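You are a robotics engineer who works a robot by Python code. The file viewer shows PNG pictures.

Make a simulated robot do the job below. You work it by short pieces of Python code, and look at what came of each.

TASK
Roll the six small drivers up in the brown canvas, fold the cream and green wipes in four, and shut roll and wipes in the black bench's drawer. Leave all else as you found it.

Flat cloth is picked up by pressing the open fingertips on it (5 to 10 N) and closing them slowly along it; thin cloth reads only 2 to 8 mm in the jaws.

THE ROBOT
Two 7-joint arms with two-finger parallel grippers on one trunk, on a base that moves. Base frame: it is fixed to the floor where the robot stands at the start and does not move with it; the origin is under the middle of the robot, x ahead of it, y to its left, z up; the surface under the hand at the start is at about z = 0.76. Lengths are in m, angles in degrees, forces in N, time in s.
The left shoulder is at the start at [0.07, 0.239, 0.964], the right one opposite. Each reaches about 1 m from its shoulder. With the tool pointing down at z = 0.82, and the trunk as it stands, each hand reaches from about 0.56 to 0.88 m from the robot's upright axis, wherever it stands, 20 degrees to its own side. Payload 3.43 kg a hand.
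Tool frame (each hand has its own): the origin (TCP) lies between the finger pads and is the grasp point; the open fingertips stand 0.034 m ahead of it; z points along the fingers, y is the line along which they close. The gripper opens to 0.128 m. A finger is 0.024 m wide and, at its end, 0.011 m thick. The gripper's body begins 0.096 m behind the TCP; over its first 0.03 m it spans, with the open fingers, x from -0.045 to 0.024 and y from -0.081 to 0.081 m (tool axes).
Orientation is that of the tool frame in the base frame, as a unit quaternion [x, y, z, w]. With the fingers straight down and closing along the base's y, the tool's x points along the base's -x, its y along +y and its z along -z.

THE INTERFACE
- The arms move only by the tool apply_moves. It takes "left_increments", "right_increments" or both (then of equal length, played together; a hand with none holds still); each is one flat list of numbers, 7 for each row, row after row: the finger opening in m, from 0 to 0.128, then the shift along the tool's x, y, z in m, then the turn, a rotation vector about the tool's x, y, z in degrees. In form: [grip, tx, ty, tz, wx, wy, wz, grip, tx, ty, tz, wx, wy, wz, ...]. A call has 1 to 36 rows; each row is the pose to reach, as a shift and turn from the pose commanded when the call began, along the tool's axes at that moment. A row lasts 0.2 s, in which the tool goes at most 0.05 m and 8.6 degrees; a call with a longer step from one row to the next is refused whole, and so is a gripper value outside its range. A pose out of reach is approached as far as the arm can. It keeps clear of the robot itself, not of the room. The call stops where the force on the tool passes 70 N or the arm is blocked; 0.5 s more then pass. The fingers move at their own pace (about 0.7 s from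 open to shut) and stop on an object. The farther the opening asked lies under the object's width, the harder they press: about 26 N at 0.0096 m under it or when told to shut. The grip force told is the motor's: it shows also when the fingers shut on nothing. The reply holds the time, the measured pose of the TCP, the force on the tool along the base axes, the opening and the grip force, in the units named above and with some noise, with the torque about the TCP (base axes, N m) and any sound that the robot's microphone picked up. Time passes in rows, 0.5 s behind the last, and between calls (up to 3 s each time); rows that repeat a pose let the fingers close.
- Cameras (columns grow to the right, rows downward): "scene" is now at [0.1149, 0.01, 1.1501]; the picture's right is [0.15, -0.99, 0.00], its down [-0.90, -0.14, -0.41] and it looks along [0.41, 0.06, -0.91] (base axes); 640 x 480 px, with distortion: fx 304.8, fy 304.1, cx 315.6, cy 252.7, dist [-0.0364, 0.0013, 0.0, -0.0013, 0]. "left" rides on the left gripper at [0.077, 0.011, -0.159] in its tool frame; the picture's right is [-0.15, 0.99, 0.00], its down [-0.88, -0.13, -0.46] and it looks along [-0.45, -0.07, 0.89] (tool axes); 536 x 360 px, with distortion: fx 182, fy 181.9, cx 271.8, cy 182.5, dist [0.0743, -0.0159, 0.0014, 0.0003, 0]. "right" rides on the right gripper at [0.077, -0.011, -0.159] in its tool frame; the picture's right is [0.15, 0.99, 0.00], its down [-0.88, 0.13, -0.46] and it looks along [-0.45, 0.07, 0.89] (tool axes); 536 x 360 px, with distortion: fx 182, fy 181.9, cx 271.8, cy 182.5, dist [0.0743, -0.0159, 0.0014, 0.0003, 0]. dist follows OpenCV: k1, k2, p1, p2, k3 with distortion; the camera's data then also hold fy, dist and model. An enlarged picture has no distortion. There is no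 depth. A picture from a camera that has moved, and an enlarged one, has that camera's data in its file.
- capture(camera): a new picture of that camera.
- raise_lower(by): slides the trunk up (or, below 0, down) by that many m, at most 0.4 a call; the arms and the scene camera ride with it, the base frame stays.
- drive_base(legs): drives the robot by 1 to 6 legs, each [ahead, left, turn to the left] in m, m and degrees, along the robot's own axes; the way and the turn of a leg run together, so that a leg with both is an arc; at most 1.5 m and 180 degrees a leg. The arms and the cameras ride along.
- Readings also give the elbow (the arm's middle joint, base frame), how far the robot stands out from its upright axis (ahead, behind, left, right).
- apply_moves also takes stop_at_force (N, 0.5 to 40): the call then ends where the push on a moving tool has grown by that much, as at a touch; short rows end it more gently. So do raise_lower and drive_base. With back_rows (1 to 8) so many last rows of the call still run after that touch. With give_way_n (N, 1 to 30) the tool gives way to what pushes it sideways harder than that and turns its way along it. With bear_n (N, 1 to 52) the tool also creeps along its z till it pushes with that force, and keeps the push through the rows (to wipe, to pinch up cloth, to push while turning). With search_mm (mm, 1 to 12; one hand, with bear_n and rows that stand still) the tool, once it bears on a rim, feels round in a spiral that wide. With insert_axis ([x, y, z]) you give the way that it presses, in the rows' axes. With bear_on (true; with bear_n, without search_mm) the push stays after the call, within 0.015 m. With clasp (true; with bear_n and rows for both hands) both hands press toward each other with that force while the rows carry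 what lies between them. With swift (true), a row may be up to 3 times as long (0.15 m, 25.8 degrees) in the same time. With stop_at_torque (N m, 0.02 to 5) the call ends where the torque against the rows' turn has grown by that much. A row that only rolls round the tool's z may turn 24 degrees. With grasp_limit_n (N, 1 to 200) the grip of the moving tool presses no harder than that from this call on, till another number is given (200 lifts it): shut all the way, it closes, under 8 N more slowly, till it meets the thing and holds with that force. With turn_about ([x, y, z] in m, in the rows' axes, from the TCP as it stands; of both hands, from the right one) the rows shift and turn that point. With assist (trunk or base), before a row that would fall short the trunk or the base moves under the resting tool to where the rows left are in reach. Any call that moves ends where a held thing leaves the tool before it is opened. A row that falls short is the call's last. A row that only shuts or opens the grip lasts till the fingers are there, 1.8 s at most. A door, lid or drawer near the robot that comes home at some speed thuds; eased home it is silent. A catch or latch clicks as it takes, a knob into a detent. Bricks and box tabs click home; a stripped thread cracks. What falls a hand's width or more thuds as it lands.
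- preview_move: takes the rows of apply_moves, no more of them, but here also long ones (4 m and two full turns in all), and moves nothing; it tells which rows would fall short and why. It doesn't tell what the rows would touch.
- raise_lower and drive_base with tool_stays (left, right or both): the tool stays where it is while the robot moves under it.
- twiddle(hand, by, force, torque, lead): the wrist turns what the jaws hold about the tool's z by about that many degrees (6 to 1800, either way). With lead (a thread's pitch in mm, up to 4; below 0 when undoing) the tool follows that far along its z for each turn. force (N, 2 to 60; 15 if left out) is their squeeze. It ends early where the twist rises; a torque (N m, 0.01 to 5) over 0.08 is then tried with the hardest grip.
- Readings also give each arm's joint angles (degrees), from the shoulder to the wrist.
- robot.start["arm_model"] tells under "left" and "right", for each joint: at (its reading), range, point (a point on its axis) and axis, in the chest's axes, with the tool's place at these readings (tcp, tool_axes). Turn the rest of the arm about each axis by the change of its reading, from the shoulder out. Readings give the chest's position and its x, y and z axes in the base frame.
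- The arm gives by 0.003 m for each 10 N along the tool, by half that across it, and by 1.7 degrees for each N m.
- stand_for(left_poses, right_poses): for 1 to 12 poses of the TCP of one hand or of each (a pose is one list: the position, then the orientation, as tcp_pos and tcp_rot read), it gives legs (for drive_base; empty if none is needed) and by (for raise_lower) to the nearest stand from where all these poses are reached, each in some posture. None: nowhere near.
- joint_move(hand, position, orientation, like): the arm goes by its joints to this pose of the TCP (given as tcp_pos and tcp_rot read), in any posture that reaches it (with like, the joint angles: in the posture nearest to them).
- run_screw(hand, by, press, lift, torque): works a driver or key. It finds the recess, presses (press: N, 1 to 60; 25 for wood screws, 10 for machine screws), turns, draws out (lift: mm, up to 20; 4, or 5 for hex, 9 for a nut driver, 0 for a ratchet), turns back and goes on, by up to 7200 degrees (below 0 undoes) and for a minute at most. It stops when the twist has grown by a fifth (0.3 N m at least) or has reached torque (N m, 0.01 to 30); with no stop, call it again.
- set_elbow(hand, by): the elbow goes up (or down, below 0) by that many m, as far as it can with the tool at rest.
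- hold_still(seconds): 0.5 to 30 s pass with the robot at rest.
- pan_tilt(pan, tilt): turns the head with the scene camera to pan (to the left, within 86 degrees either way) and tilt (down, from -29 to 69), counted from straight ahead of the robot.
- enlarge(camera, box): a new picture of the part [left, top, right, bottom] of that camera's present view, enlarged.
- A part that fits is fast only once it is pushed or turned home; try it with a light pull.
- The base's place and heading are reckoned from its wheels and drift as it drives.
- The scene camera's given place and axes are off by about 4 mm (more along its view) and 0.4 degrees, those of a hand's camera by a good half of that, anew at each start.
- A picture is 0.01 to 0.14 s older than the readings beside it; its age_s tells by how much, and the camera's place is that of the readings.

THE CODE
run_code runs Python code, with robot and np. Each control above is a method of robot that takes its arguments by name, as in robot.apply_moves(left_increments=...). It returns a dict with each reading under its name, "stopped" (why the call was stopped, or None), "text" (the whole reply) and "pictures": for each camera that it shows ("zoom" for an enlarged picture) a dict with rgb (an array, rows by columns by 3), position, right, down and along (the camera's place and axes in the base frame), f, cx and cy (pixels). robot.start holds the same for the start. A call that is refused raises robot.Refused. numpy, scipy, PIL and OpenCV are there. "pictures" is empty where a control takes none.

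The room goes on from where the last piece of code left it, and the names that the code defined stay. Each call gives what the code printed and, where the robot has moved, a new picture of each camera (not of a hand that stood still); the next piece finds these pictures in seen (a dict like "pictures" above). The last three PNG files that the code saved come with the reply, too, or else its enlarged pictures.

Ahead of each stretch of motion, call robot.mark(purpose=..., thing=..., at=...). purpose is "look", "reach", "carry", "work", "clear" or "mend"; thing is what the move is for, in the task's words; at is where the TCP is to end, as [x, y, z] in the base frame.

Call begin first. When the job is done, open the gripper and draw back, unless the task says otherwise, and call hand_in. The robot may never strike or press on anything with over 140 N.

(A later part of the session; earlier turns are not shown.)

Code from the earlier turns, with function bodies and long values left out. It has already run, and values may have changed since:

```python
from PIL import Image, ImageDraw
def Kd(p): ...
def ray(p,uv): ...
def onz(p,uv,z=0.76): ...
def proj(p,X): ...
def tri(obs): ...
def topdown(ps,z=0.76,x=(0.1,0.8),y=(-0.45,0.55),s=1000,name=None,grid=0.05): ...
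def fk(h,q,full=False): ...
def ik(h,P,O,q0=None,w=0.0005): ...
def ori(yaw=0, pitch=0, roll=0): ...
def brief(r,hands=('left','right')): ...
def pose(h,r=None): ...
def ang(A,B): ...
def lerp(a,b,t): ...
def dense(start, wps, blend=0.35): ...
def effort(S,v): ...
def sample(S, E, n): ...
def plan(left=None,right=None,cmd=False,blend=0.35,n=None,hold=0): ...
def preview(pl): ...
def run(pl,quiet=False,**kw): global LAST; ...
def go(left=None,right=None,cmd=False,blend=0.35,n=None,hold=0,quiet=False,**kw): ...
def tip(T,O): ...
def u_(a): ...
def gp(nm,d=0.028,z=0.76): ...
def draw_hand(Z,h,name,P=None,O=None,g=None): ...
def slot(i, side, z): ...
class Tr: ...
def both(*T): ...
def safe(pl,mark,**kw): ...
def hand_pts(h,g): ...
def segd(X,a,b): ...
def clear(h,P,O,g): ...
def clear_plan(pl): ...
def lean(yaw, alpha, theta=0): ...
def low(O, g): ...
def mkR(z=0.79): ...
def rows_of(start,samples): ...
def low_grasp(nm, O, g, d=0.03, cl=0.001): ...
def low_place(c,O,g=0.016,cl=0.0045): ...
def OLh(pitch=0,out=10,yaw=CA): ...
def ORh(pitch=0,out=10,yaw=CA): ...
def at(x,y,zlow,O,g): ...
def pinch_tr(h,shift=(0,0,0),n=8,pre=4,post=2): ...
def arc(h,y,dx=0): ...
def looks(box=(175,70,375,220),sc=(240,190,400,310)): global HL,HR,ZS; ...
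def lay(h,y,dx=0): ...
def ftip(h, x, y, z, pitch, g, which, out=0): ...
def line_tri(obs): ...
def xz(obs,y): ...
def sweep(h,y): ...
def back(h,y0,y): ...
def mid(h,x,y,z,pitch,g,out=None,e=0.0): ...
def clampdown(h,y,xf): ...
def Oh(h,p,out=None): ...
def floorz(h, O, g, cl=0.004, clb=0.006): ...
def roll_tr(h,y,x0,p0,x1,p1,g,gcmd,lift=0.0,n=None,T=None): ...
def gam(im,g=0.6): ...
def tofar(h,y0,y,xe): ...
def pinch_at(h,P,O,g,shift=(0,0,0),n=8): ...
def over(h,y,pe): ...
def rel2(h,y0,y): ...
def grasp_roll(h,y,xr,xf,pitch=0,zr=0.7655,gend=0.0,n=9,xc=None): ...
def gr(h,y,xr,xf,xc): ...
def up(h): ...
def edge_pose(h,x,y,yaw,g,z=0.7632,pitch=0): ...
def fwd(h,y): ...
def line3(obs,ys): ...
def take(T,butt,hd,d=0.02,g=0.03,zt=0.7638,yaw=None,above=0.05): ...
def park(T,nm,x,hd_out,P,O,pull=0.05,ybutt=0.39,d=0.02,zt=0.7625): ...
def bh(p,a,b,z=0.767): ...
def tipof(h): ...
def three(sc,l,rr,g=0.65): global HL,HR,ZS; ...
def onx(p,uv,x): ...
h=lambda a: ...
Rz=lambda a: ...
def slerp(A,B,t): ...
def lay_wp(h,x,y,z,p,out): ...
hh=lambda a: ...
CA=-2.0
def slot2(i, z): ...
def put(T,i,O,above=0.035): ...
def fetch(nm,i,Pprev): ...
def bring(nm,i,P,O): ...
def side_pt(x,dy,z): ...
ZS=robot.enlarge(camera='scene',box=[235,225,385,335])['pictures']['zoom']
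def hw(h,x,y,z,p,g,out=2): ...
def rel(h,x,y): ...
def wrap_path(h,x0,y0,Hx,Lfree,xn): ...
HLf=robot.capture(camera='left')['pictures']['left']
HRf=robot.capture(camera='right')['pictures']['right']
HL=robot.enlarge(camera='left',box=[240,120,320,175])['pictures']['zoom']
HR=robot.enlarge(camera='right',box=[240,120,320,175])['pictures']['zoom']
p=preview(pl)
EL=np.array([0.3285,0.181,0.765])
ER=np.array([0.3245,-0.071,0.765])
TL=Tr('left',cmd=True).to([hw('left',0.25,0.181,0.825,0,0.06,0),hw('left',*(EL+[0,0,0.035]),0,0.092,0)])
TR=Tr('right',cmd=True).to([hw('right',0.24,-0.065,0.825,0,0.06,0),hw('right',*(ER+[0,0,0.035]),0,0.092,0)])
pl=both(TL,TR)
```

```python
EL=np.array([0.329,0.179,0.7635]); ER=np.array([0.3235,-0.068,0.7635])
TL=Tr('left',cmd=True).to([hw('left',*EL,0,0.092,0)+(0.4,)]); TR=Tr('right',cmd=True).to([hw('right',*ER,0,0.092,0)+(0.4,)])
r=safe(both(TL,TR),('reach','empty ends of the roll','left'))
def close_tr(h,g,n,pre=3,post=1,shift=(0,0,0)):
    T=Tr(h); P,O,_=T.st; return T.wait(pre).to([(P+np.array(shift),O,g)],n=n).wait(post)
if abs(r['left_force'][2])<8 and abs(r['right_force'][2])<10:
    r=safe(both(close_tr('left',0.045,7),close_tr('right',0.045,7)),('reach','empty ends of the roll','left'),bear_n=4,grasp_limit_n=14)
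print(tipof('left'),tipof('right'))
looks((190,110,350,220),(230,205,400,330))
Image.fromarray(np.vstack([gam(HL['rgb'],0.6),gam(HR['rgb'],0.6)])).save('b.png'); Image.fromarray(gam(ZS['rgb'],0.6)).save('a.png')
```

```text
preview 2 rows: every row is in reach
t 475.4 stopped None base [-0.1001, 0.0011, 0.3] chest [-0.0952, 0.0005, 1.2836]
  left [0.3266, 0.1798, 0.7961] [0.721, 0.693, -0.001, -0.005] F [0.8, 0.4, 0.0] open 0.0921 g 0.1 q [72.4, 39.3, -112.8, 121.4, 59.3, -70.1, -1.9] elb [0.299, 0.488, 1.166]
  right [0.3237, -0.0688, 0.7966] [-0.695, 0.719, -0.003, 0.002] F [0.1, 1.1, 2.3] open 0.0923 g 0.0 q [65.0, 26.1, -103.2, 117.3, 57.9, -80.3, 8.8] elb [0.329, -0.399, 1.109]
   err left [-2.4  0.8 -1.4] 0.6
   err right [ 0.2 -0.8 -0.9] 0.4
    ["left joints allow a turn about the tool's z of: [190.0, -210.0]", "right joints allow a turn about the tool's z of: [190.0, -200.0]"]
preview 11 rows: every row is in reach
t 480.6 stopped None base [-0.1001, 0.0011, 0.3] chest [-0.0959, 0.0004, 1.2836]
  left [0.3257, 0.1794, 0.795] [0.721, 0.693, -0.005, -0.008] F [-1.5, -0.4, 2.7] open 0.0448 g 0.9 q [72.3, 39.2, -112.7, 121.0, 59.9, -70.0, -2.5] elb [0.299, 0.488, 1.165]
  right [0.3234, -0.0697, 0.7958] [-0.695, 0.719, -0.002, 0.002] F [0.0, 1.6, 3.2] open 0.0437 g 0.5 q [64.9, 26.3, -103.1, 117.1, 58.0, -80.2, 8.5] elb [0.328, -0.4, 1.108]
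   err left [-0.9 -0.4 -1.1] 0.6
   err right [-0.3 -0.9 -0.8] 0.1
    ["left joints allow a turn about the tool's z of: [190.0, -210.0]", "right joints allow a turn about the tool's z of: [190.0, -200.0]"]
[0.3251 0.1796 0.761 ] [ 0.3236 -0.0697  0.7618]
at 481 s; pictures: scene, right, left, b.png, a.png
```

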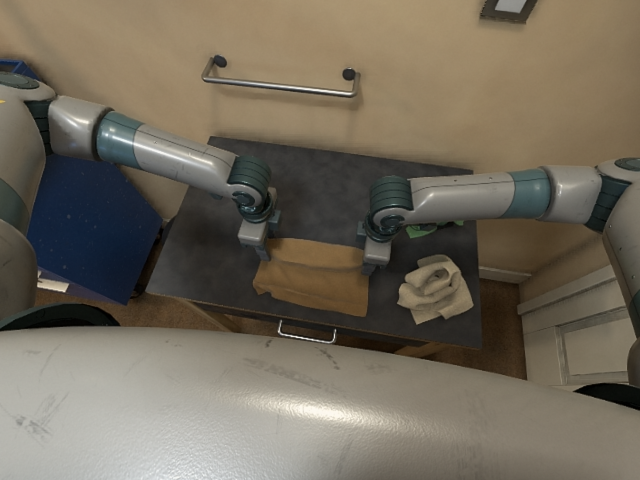

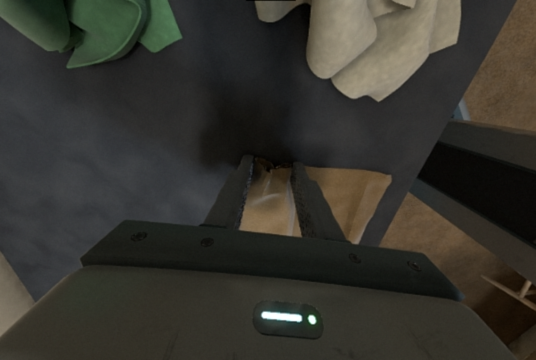

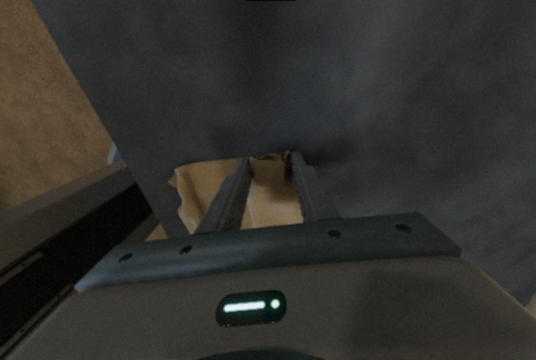

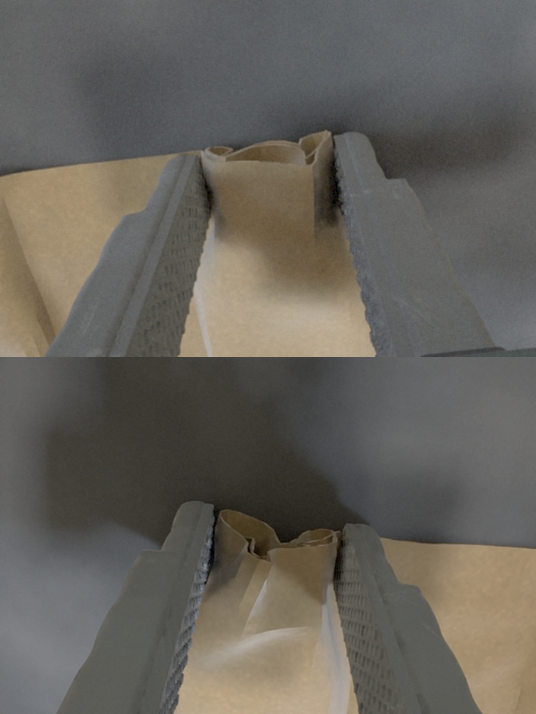

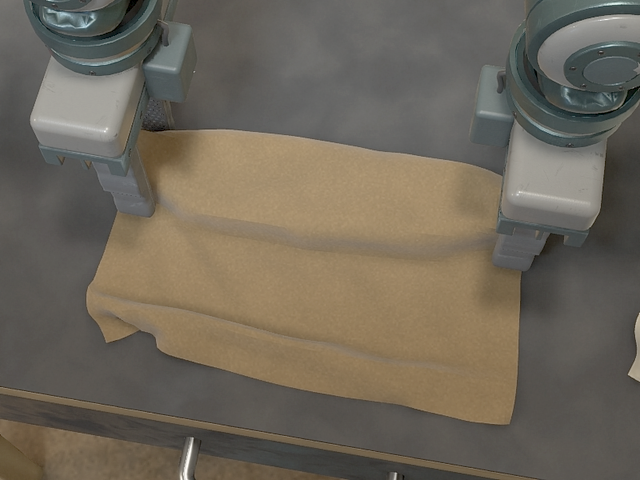

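```python
r=safe(both(close_tr('left',0.0,8,pre=1,post=2),close_tr('right',0.0,8,pre=1,post=2)),('reach','empty ends of the roll','left'),bear_n=3,grasp_limit_n=14)
print(tipof('left'),tipof('right'))
looks((220,120,320,200),(230,205,400,330))
Image.fromarray(np.vstack([gam(HL['rgb'],0.6),gam(HR['rgb'],0.6)])).save('b.png'); Image.fromarray(gam(ZS['rgb'],0.6)).save('a.png')
```

```text
preview 11 rows: every row is in reach
t 485.4 stopped None base [-0.1001, 0.0011, 0.3] chest [-0.0958, 0.0003, 1.2836]
  left [0.3258, 0.1795, 0.7955] [0.721, 0.693, -0.003, -0.006] F [-1.2, -0.5, 2.5] open 0.0054 g 12.8 q [72.2, 39.3, -112.6, 121.2, 59.4, -70.2, -2.3] elb [0.298, 0.488, 1.165]
  right [0.3227, -0.0691, 0.796] [-0.695, 0.719, -0.002, 0.004] F [0.4, 1.5, 2.7] open 0.0041 g 13.9 q [64.8, 26.3, -103.1, 117.4, 57.6, -80.2, 8.6] elb [0.328, -0.4, 1.108]
   err left [0.1 0.1 0.5] 0.3
   err right [-0.7  0.6  0.2] 0.2
    ["left joints allow a turn about the tool's z of: [190.0, -210.0]", "right joints allow a turn about the tool's z of: [190.0, -200.0]"]
[0.3254 0.1797 0.7615] [ 0.323 -0.069  0.762]
at 485 s; pictures: scene, right, left, b.png, a.png
```

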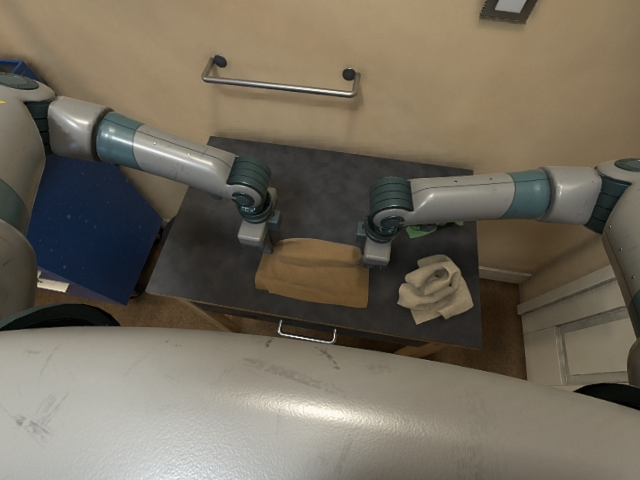

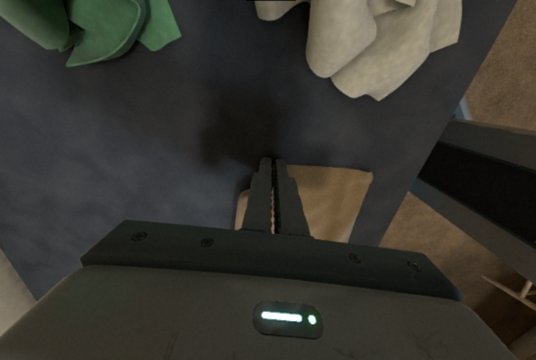

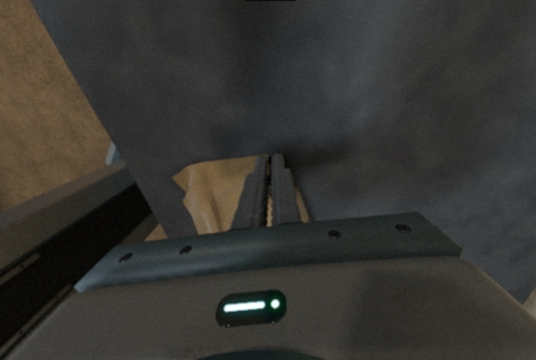

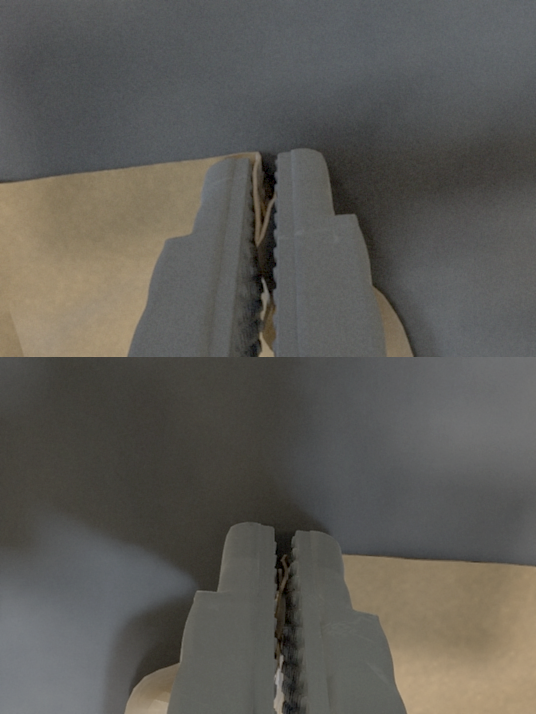

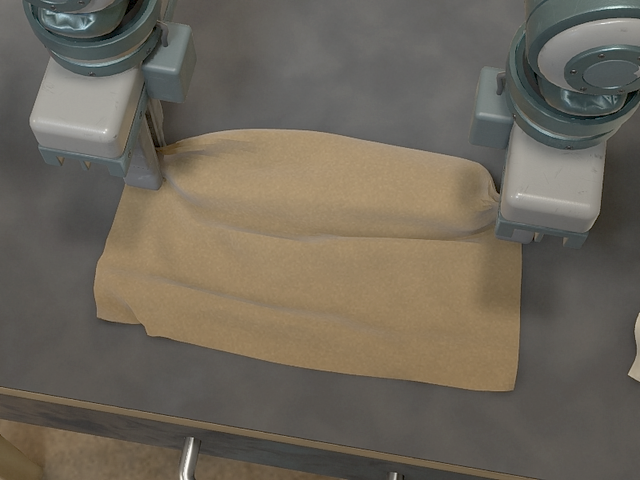

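```python
tl=tipof('left'); tr=tipof('right')
TL=Tr('left').to([hw('left',tl[0],tl[1]-0.001,0.795,0,0.0,0)],n=5); TR=Tr('right').to([hw('right',tr[0],tr[1]+0.001,0.795,0,0.0,0)],n=5)
r=safe(both(TL,TR),('work','roll lifted to wind the last turn','left'))
looks((220,120,320,200),(230,205,400,330))
Image.fromarray(np.vstack([gam(HL['rgb'],0.6),gam(HR['rgb'],0.6)])).save('b.png'); Image.fromarray(gam(ZS['rgb'],0.6)).save('a.png')
```

```text
preview 5 rows: every row is in reach
t 486.9 stopped None base [-0.1001, 0.0011, 0.3] chest [-0.0954, 0.0006, 1.2836]
  left [0.3263, 0.1793, 0.8274] [0.718, 0.696, -0.001, 0.001] F [0.2, -0.4, -1.2] open 0.0054 g 12.6 q [74.7, 40.7, -111.0, 124.9, 61.4, -72.3, -1.0] elb [0.298, 0.496, 1.182]
  right [0.3239, -0.0679, 0.8281] [-0.695, 0.719, 0.001, 0.0] F [0.3, 1.9, 1.6] open 0.0041 g 13.8 q [67.3, 26.6, -101.1, 120.0, 61.4, -82.6, 9.4] elb [0.335, -0.401, 1.125]
   err left [ 0.9  0.6 -1.6] 0.3
   err right [ 0.9  0.1 -0.9] 0.1
    ["left joints allow a turn about the tool's z of: [190.0, -200.0]", "right joints allow a turn about the tool's z of: [180.0, -200.0]"]
at 487 s; pictures: scene, right, left, b.png, a.png
```

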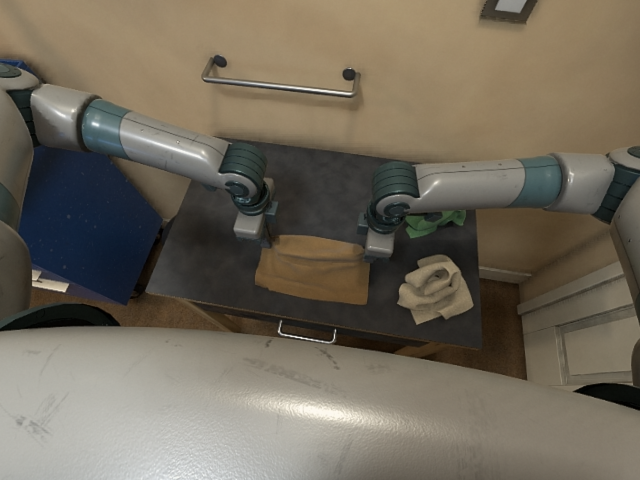

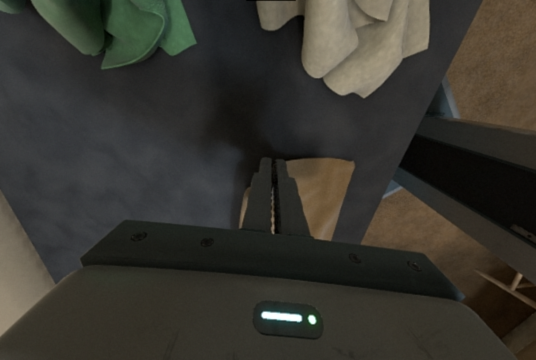

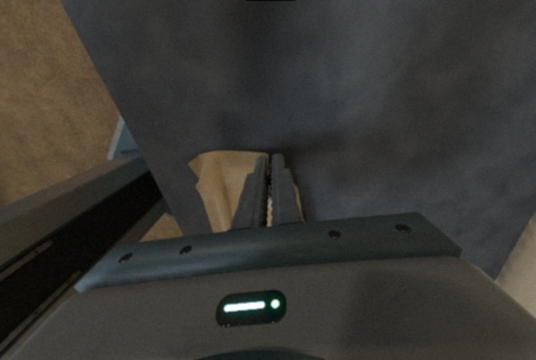

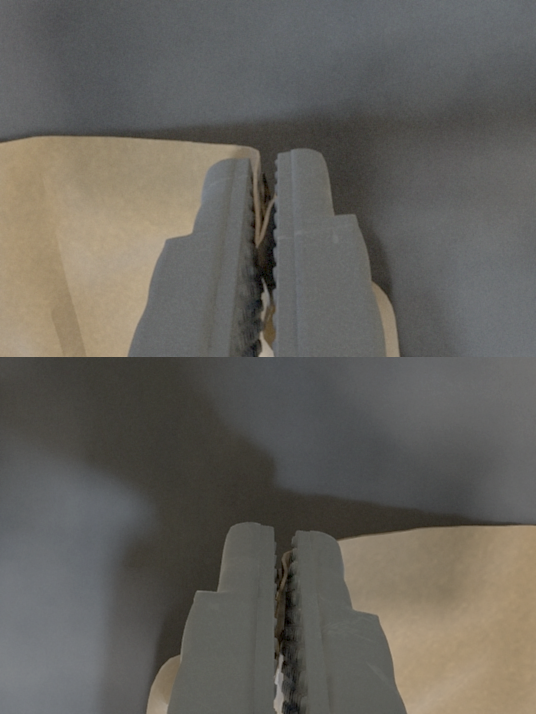

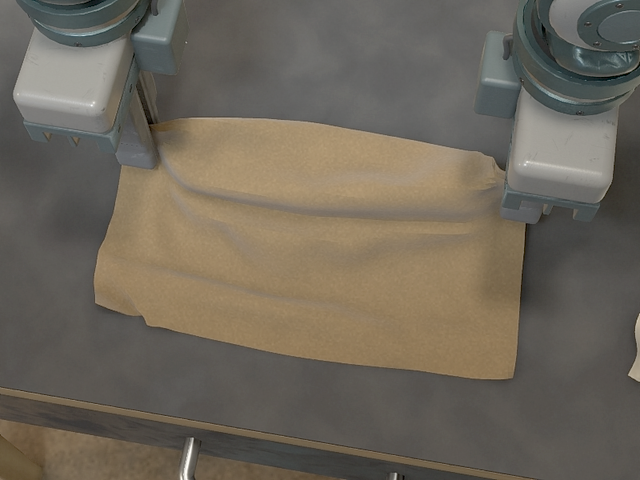

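```python
tl=tipof('left'); tr=tipof('right'); dv=tl-tr; dv[2]=0; print(np.linalg.norm(dv))
def roll_wp(c,p,yaw=CA,half=None):
    half=HALF if half is None else half
    d=half*u_(90+yaw); c=np.array(c,float); a=OLh(p,0,yaw); b=ORh(p,0,yaw)
    return (tip(c+d,a),a,0.0),(tip(c-d,b),b,0.0)
HALF=np.linalg.norm(dv)/2; c0=(tl+tr)/2
W=[roll_wp((c0[0],c0[1]+0.01,0.875),0,-1),roll_wp((0.345,0.17,0.91),0,-0.5),roll_wp((0.37,0.285,0.905),0,0)]
TL=Tr('left').to([w[0] for w in W],n=14); TR=Tr('right').to([w[1] for w in W],n=14)
pl=both(TL,TR); clear_plan(pl)
r=safe(pl,('work','roll lifted to wind the last turn','left'))
looks((200,90,340,230),(130,150,330,300))
Image.fromarray(np.vstack([gam(HL['rgb'],0.6),gam(HR['rgb'],0.6)])).save('b.png'); Image.fromarray(gam(ZS['rgb'],0.6)).save('a.png')
```

```text
0.24706705563168121
 clear left {'wall': 0.254, 'rail': 0.1813, 'table': 0.0462}
 clear right {'wall': 0.254, 'rail': 0.1812, 'table': 0.0469}
 hand-hand 0.126
preview 14 rows: every row is in reach
t 490.4 stopped None base [-0.1001, 0.0011, 0.3] chest [-0.0954, 0.0027, 1.2834]
  left [0.3698, 0.4079, 0.9397] [0.706, 0.708, 0.001, 0.0] F [0.2, -0.2, -0.8] open 0.0054 g 11.8 q [89.6, 71.2, -107.5, 120.9, 79.9, -74.7, -38.9] elb [0.136, 0.635, 1.273]
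  right [0.3707, 0.1618, 0.9379] [-0.704, 0.71, -0.002, -0.001] F [0.3, 1.2, 1.4] open 0.0041 g 13.6 q [76.7, -3.9, -92.1, 94.2, 76.4, -90.0, 8.9] elb [0.384, -0.177, 1.185]
   err left [-0.2 -0.6  0.7] 0.2
   err right [ 0.7  0.3 -1.1] 0.5
    ["left joints allow a turn about the tool's z of: [130.0, -210.0]", "right joints allow a turn about the tool's z of: [170.0, -180.0]"]
at 491 s; pictures: scene, right, left, b.png, a.png
```

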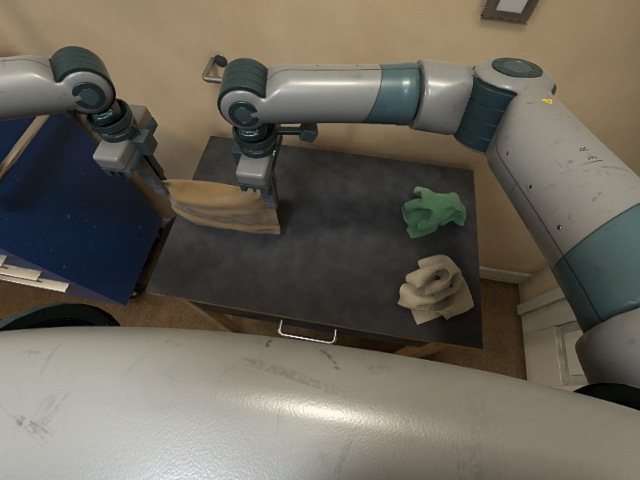

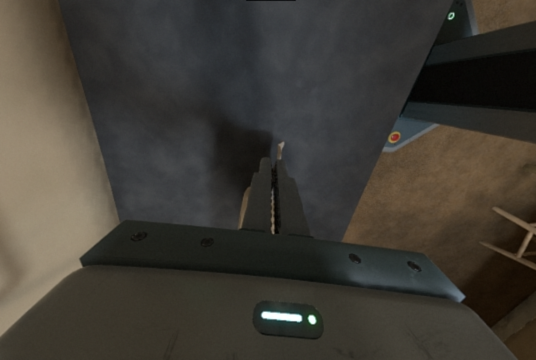

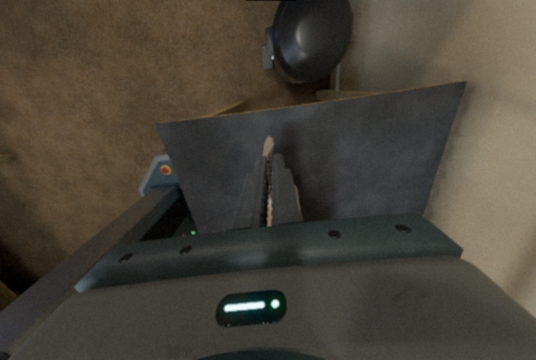

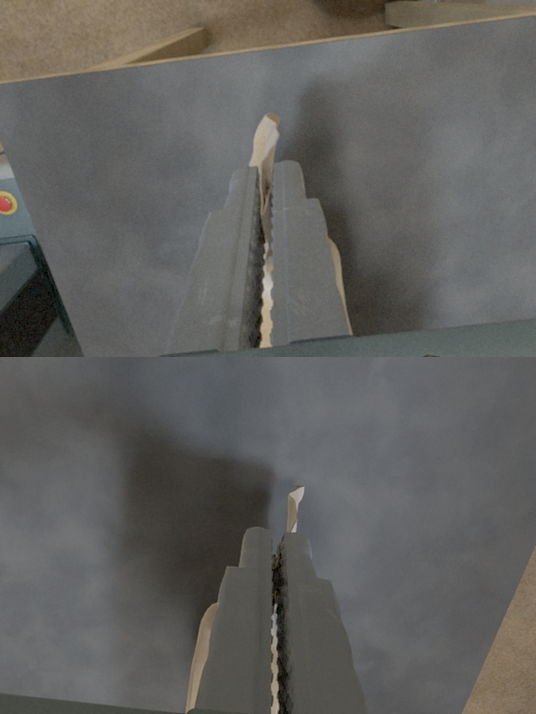

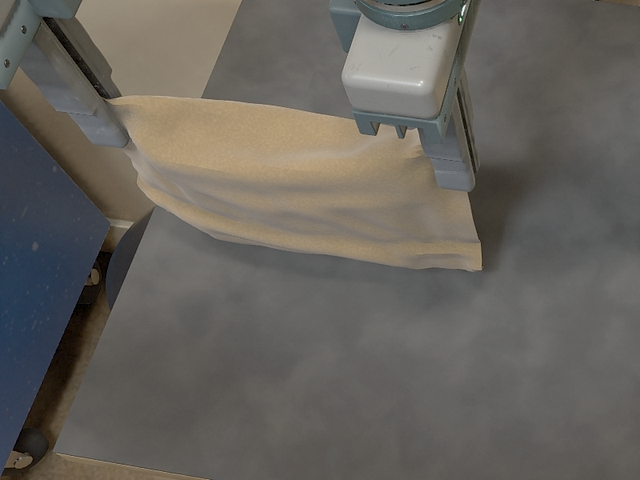

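```python
print(tri([(ZS,(481,269)),(HR,(301,130))]), onx(ZS,(481,269),0.36), onx(ZS,(300,253),0.36), onx(ZS,(215,239),0.36),onx(ZS,(140,190),0.365))
Z=robot.enlarge(camera='scene',box=[155,170,295,245])['pictures']['zoom']; Image.fromarray(gam(Z['rgb'],0.7)).resize((1280,960),Image.LANCZOS).save('a.png')
```

```text
(array([0.3532, 0.1565, 0.7978]), array([0.0018, 0.0018])) [0.36   0.1576 0.7836] [0.36   0.3136 0.7662] [0.36   0.3859 0.7699] [0.365  0.4274 0.8274]
at 491 s; pictures: a.png
```

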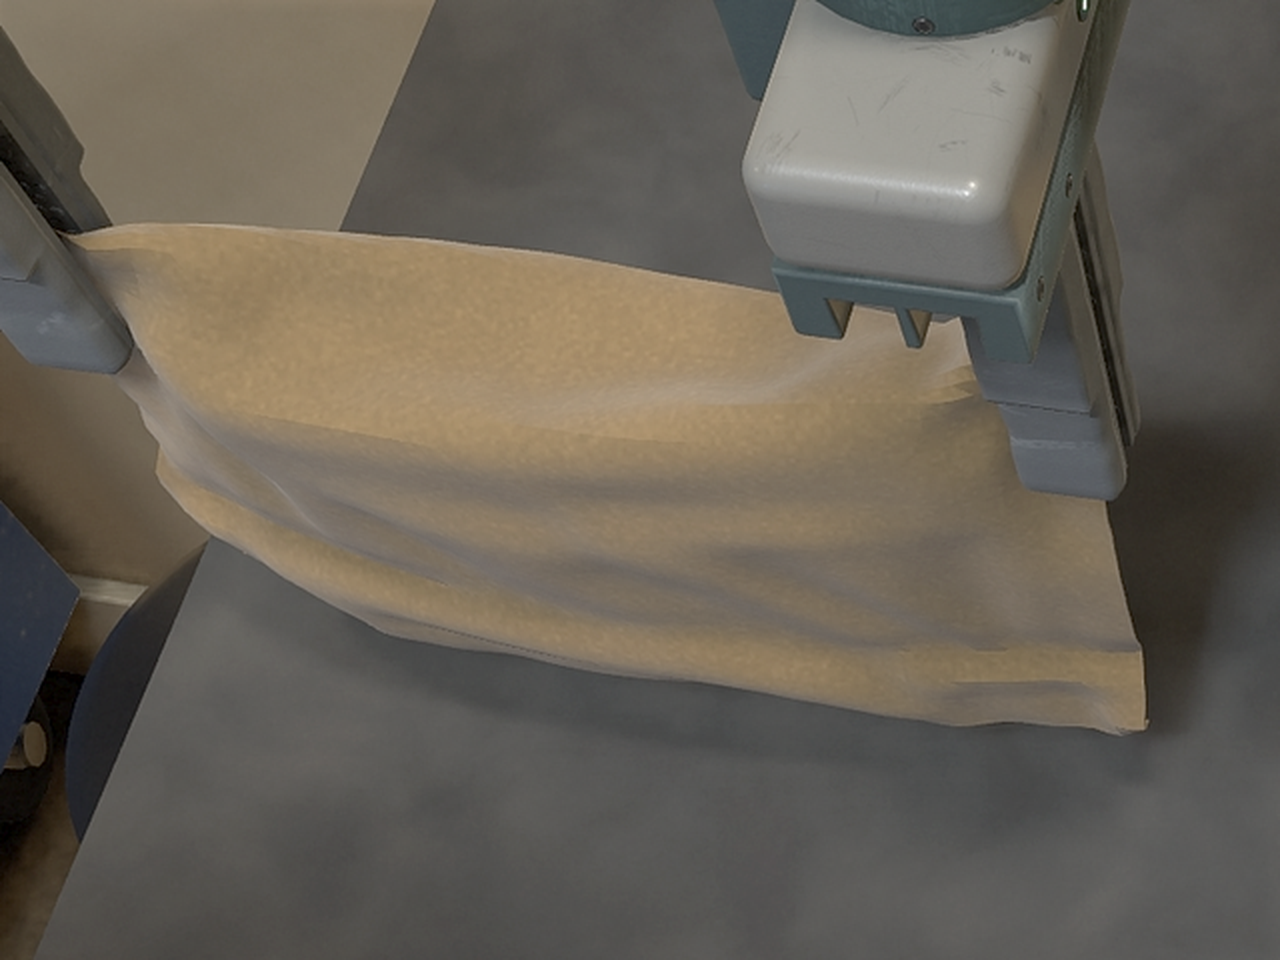

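```python
W=[roll_wp((x,0.285,z),p,0) for x,z,p in [(0.348,0.874,-14),(0.308,0.832,-34),(0.272,0.799,-51),(0.246,0.779,-55)]]
TL=Tr('left').to([w[0] for w in W],n=16); TR=Tr('right').to([w[1] for w in W],n=16)
pl=both(TL,TR); clear_plan(pl); p=preview(pl); print(p['text'][:800])
```

```text
clear left {'wall': 0.1519, 'rail': 0.0847, 'table': 0.01}
 clear right {'wall': 0.1519, 'rail': 0.0784, 'table': 0.01}
 hand-hand 0.125
preview 16 rows: every row is in reach
every row is in reach
at 491 s; pictures: scene
```

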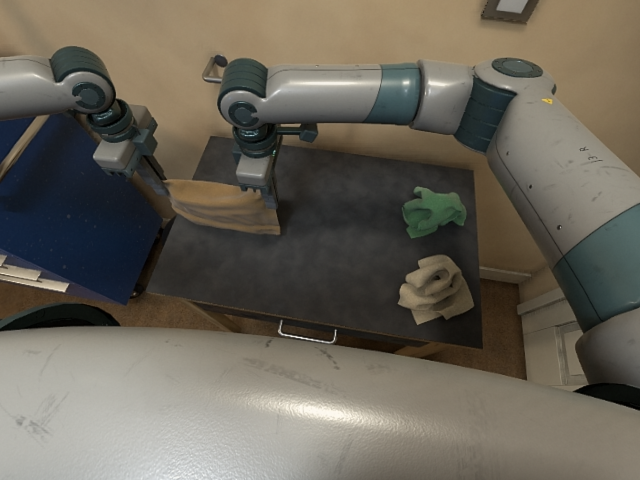

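```python
r=safe(pl,('work','last turn of the canvas wound under the roll','left'))
looks((190,100,350,220),(140,200,300,320))
Image.fromarray(np.vstack([gam(HL['rgb'],0.6),gam(HR['rgb'],0.6)])).save('b.png'); Image.fromarray(gam(ZS['rgb'],0.7)).resize((1280,960),Image.LANCZOS).save('a.png')
```

```text
preview 16 rows: every row is in reach
t 495.0 stopped None base [-0.1001, 0.0011, 0.3] chest [-0.095, 0.0026, 1.2829]
  left [0.2745, 0.4093, 0.7979] [0.629, 0.626, -0.324, -0.327] F [2.9, -0.5, -0.5] open 0.0051 g 12.0 q [70.9, 48.0, -117.1, 81.3, 112.0, -94.2, -61.5] elb [0.255, 0.539, 1.168]
  right [0.2738, 0.1615, 0.7984] [0.627, -0.626, -0.327, 0.328] F [2.1, 1.7, 3.1] open 0.0041 g 13.7 q [53.8, -11.8, -87.5, 49.3, 105.0, -100.8, -27.1] elb [0.304, -0.119, 1.041]
   err left [ 0.6  0.8 -0.6] 0.4
   err right [-0.1  0.  -0.1] 0.2
    ["left joints allow a turn about the tool's z of: [110.0, -240.0]", "right joints allow a turn about the tool's z of: [220.0, -140.0]"]
at 495 s; pictures: scene, right, left, b.png, a.png
```

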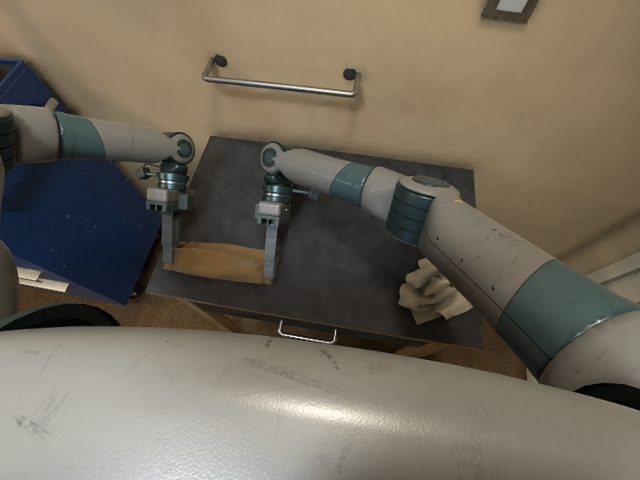

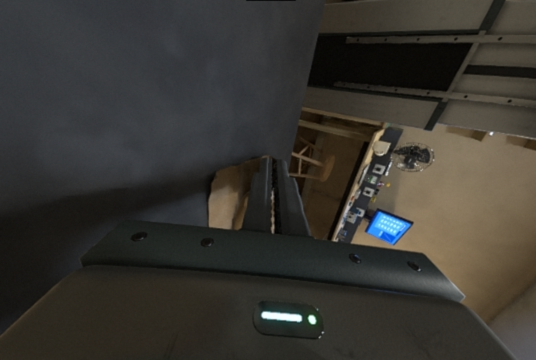

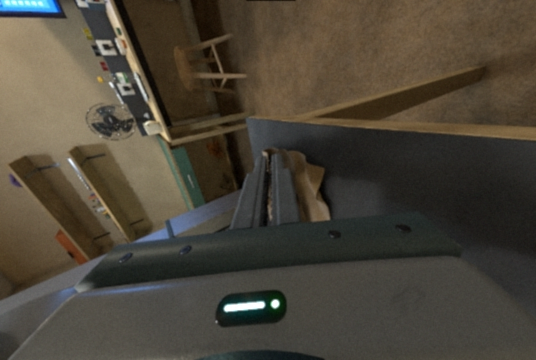

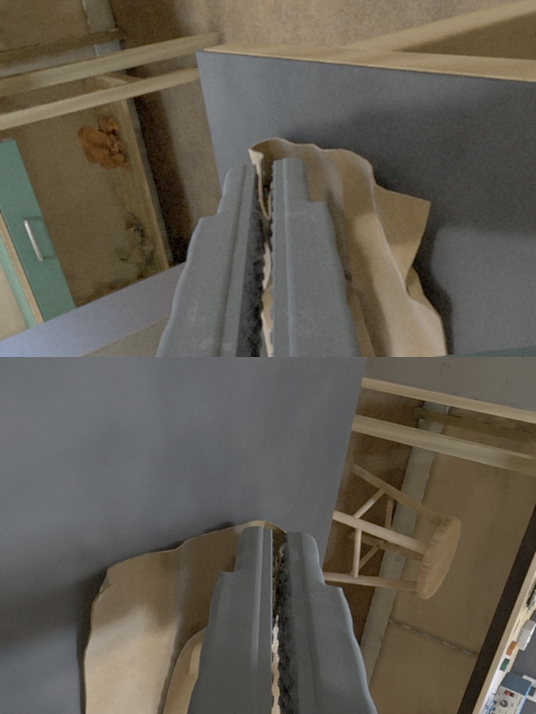

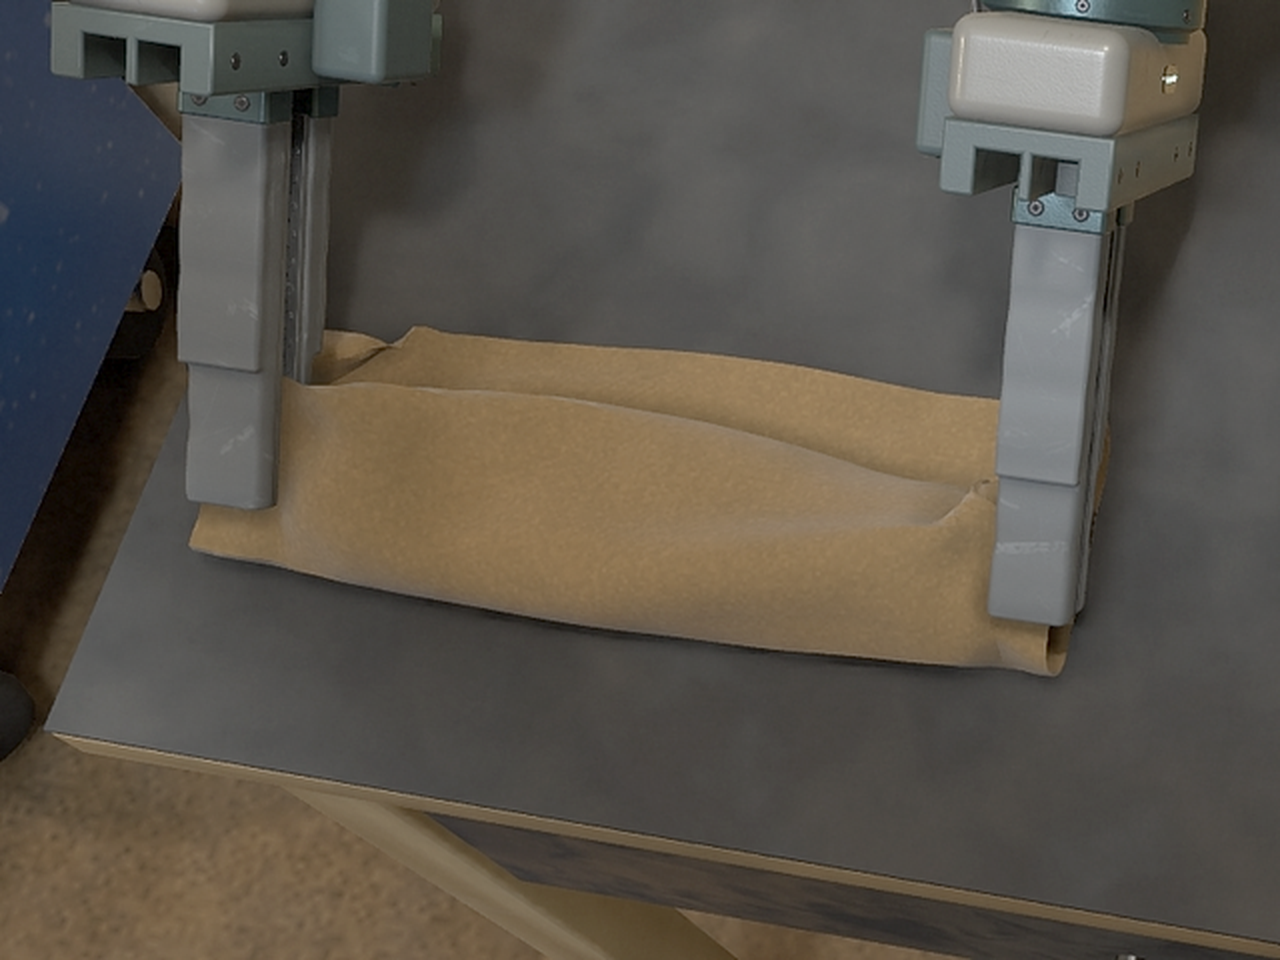

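```python
tl=tipof('left'); tr=tipof('right')
def relz(h,t,sg):
    O=(OLh if h=='left' else ORh)(-55,0,0); c=O[:,1]*np.sign(O[0,1])
    t2=t-c*0.009
    T=Tr(h,cmd=True).to([(tip(t2,O),O,0.022)],n=2).to([(tip(t2+[0,sg*0.028,0.002],O),O,0.024)],n=3)
    return T,t2+[0,sg*0.028,0.002]
TL,a=relz('left',tl,1); TR,b=relz('right',tr,-1)
TL.to([(tip(a+[0.02,0,0.06],OLh(-45,0,0)),OLh(-45,0,0),0.03),(tip((0.36,0.36,0.93),OLh(-10,10,0)),OLh(-10,10,0),0.04)],n=9)
TR.to([(tip(b+[0.02,-0.02,0.06],ORh(-45,0,0)),ORh(-45,0,0),0.03),(tip((0.28,-0.08,0.90),ORh(0,0,0)),ORh(0,0,0),0.04)],n=9)
pl=both(TL,TR); clear_plan(pl)
r=safe(pl,('clear','roll','left'))
three((140,200,300,320),None,(150,10,400,170),g=0.7)
```

```text
clear left {'wall': 0.1671, 'rail': 0.1085, 'table': 0.0077}
 clear right {'wall': 0.1675, 'rail': 0.0987, 'table': 0.0083}
 hand-hand 0.128
preview 14 rows: every row is in reach
t 501.1 stopped None base [-0.1001, 0.0011, 0.3] chest [-0.0956, 0.0014, 1.2839]
  left [0.3653, 0.3664, 0.9633] [0.698, 0.706, -0.122, 0.0] F [0.7, -0.2, -0.4] open 0.0392 g 0.0 q [90.1, 68.1, -104.8, 115.2, 97.8, -76.2, -45.0] elb [0.157, 0.626, 1.276]
  right [0.2817, -0.0801, 0.9342] [0.708, -0.706, -0.002, 0.002] F [-0.1, 1.7, 2.4] open 0.0389 g 0.0 q [71.4, 28.3, -91.6, 134.8, 71.1, -94.0, 16.1] elb [0.342, -0.413, 1.158]
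   err left [-0.5  0.5  0.3] 0.2
   err right [ 1.7 -0.1  0.2] 0.4
    ["left joints allow a turn about the tool's z of: [120.0, -220.0]", "right joints allow a turn about the tool's z of: [160.0, -200.0]"]
at 501 s; pictures: scene, right, left, a.png, c.png
```

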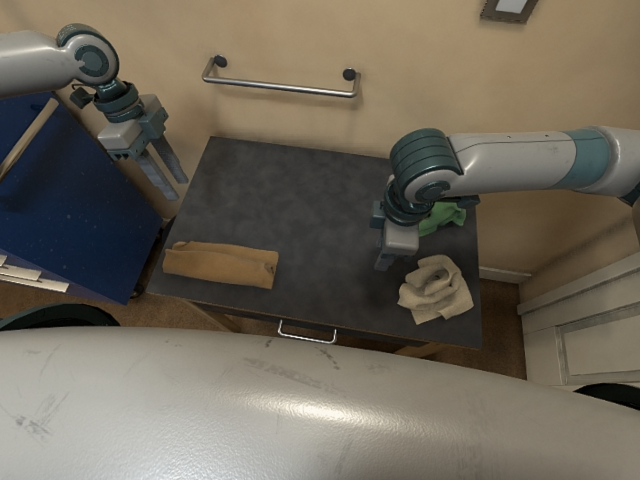

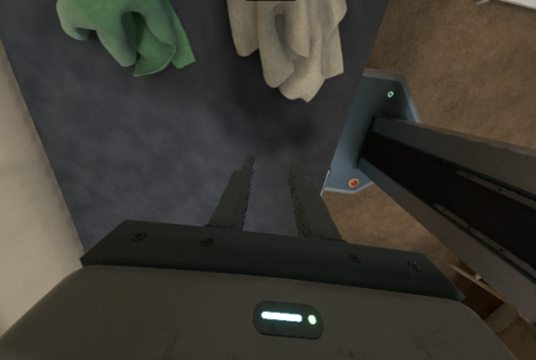

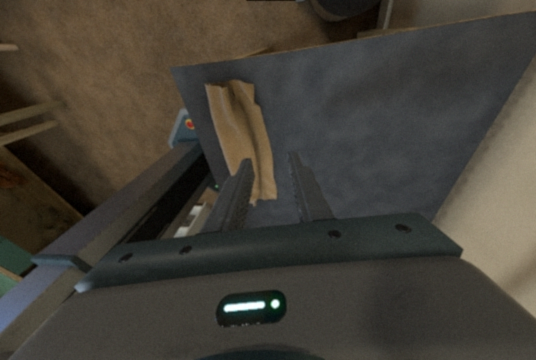

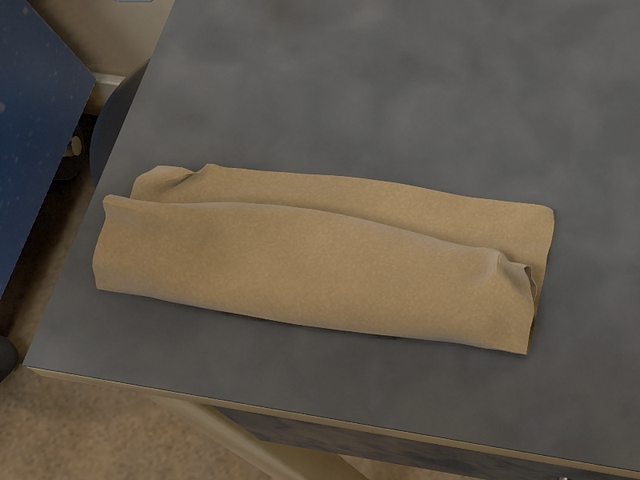

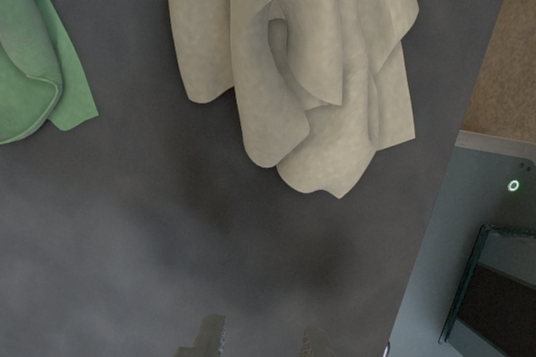

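```python
topdown(ZS,0.763,(0.16,0.36),(0.12,0.46),3000,'a.png',grid=0.02)
HL=robot.enlarge(camera='left',box=[180,65,320,215])['pictures']['zoom']; Image.fromarray(gam(HL['rgb'],0.65)).resize((1072,714),Image.LANCZOS).save('b.png')
ZC=robot.enlarge(camera='scene',box=[385,245,485,330])['pictures']['zoom']; Image.fromarray(gam(ZC['rgb'],0.8)).resize((1280,960),Image.LANCZOS).save('c.png')
```

```text
at 501 s; pictures: a.png, b.png, c.png
```

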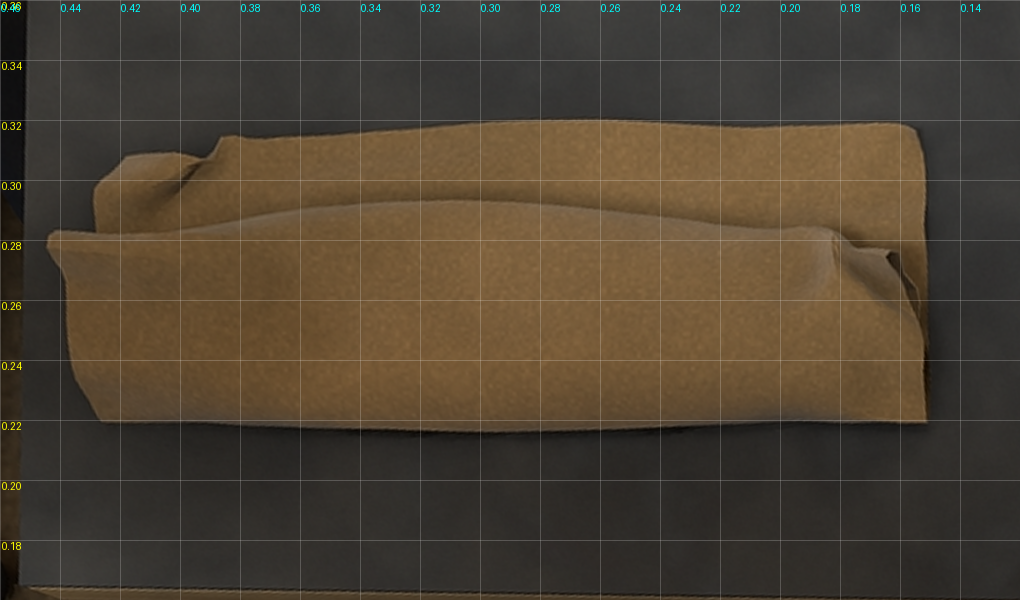

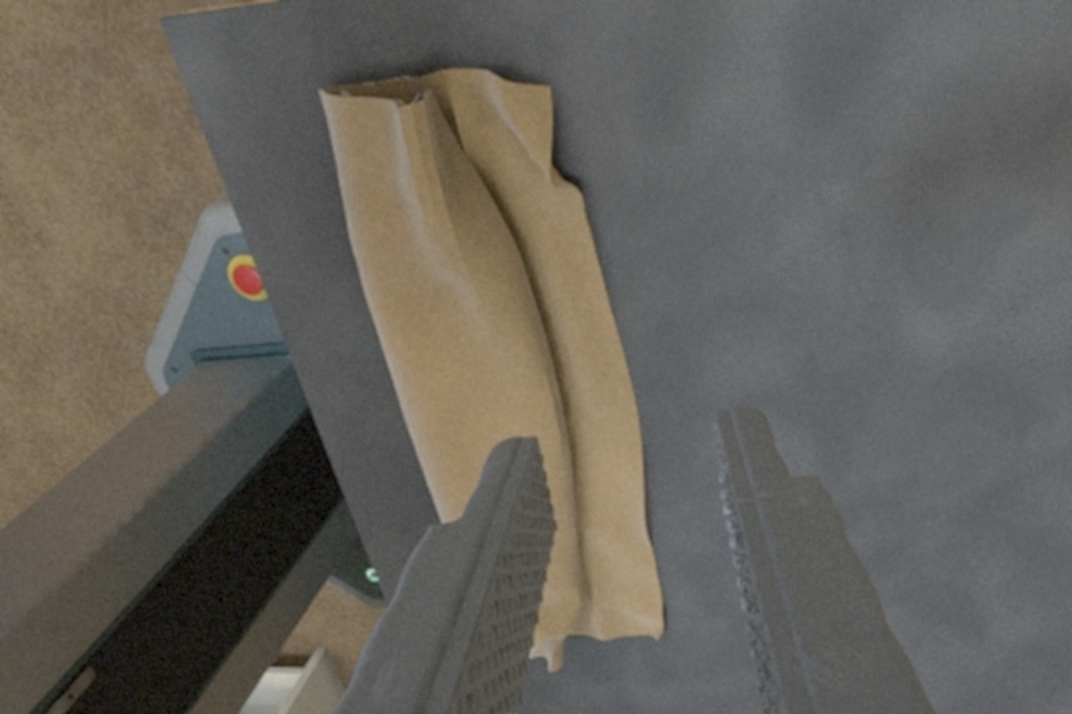

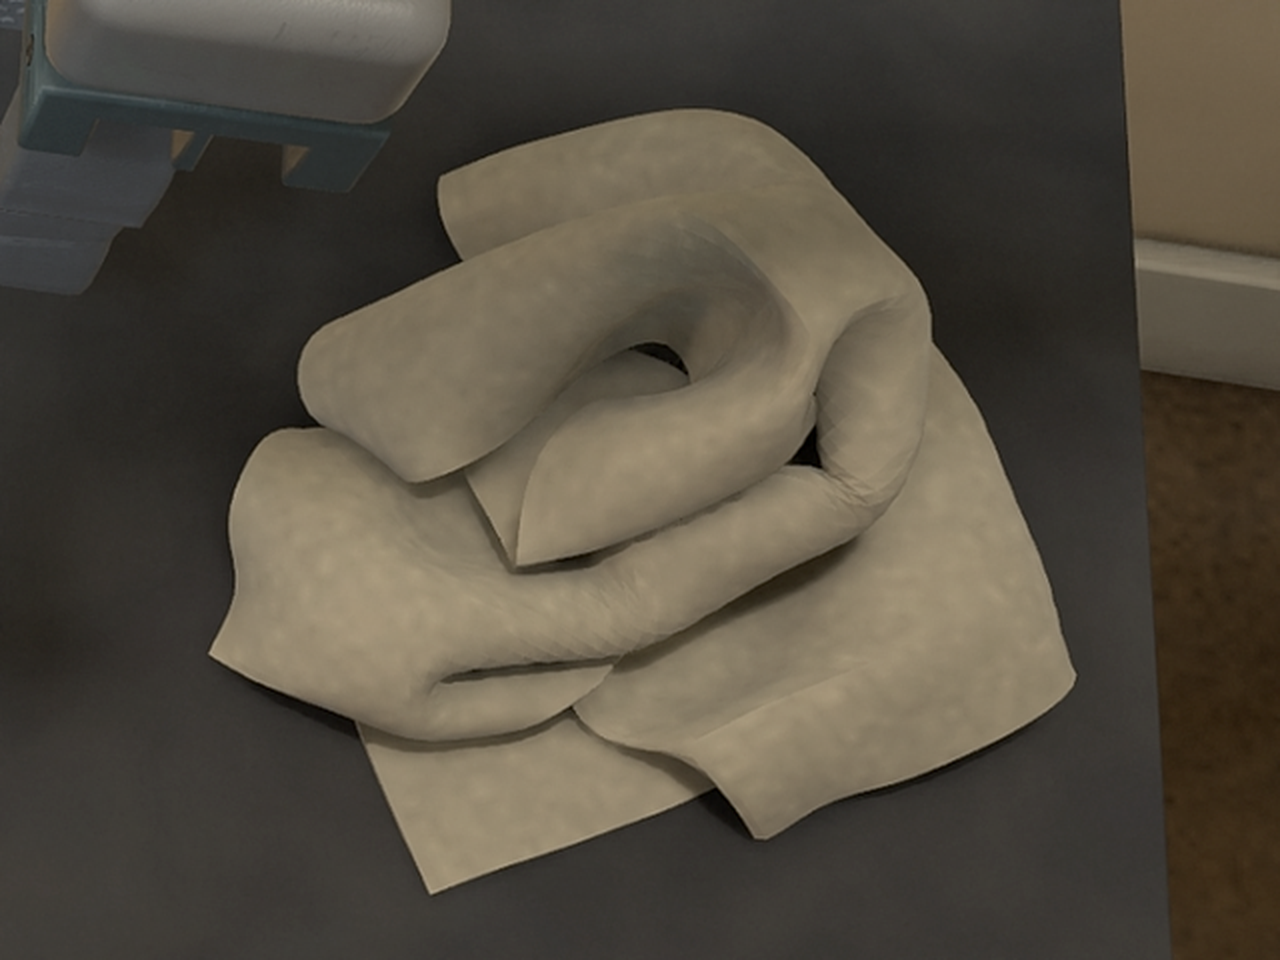

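```python
pts={'c1':(432,892),'fold':(1075,680),'c2':(762,838),'c3':(210,655),'c4':(516,566),'c5':(612,665),'e':(715,790),'f2':(575,710)}
for k,v in pts.items(): print(k,onz(ZC,[hh(v)],0.763)[0].round(3),onz(ZC,[hh(v)],0.78)[0].round(3))
print('c1',tri([(ZC,hh(pts['c1'])),(HR,(415,138))]))
print('c3',tri([(ZC,hh(pts['c3'])),(HR,(340,198))]))
print('c4',tri([(ZC,hh(pts['c4'])),(HR,(342,104))]))
print('c2',tri([(ZC,hh(pts['c2'])),(HR,(419,10))]))
HRc=robot.enlarge(camera='right',box=[215,0,365,110])['pictures']['zoom']; Image.fromarray(gam(HRc['rgb'],0.8)).resize((1072,714),Image.LANCZOS).save('c.png')
```

```text
c1 [ 0.187 -0.2    0.763] [ 0.183 -0.195  0.78 ]
fold [ 0.253 -0.335  0.763] [ 0.247 -0.326  0.78 ]
c2 [ 0.209 -0.268  0.763] [ 0.204 -0.261  0.78 ]
c3 [ 0.23  -0.153  0.763] [ 0.225 -0.149  0.78 ]
c4 [ 0.26  -0.217  0.763] [ 0.254 -0.211  0.78 ]
c5 [ 0.241 -0.237  0.763] [ 0.236 -0.231  0.78 ]
e [ 0.217 -0.259  0.763] [ 0.213 -0.252  0.78 ]
f2 [ 0.23  -0.23   0.763] [ 0.225 -0.224  0.78 ]
c1 (array([ 0.1873, -0.1956,  0.7654]), array([0.004, 0.004]))
c3 (array([ 0.2305, -0.149 ,  0.7661]), array([0.0032, 0.0032]))
c4 (array([ 0.2483, -0.202 ,  0.799 ]), array([0.0033, 0.0033]))
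c2 (array([ 0.2079, -0.2624,  0.7667]), array([0.0039, 0.0039]))
at 501 s; pictures: c.png
```

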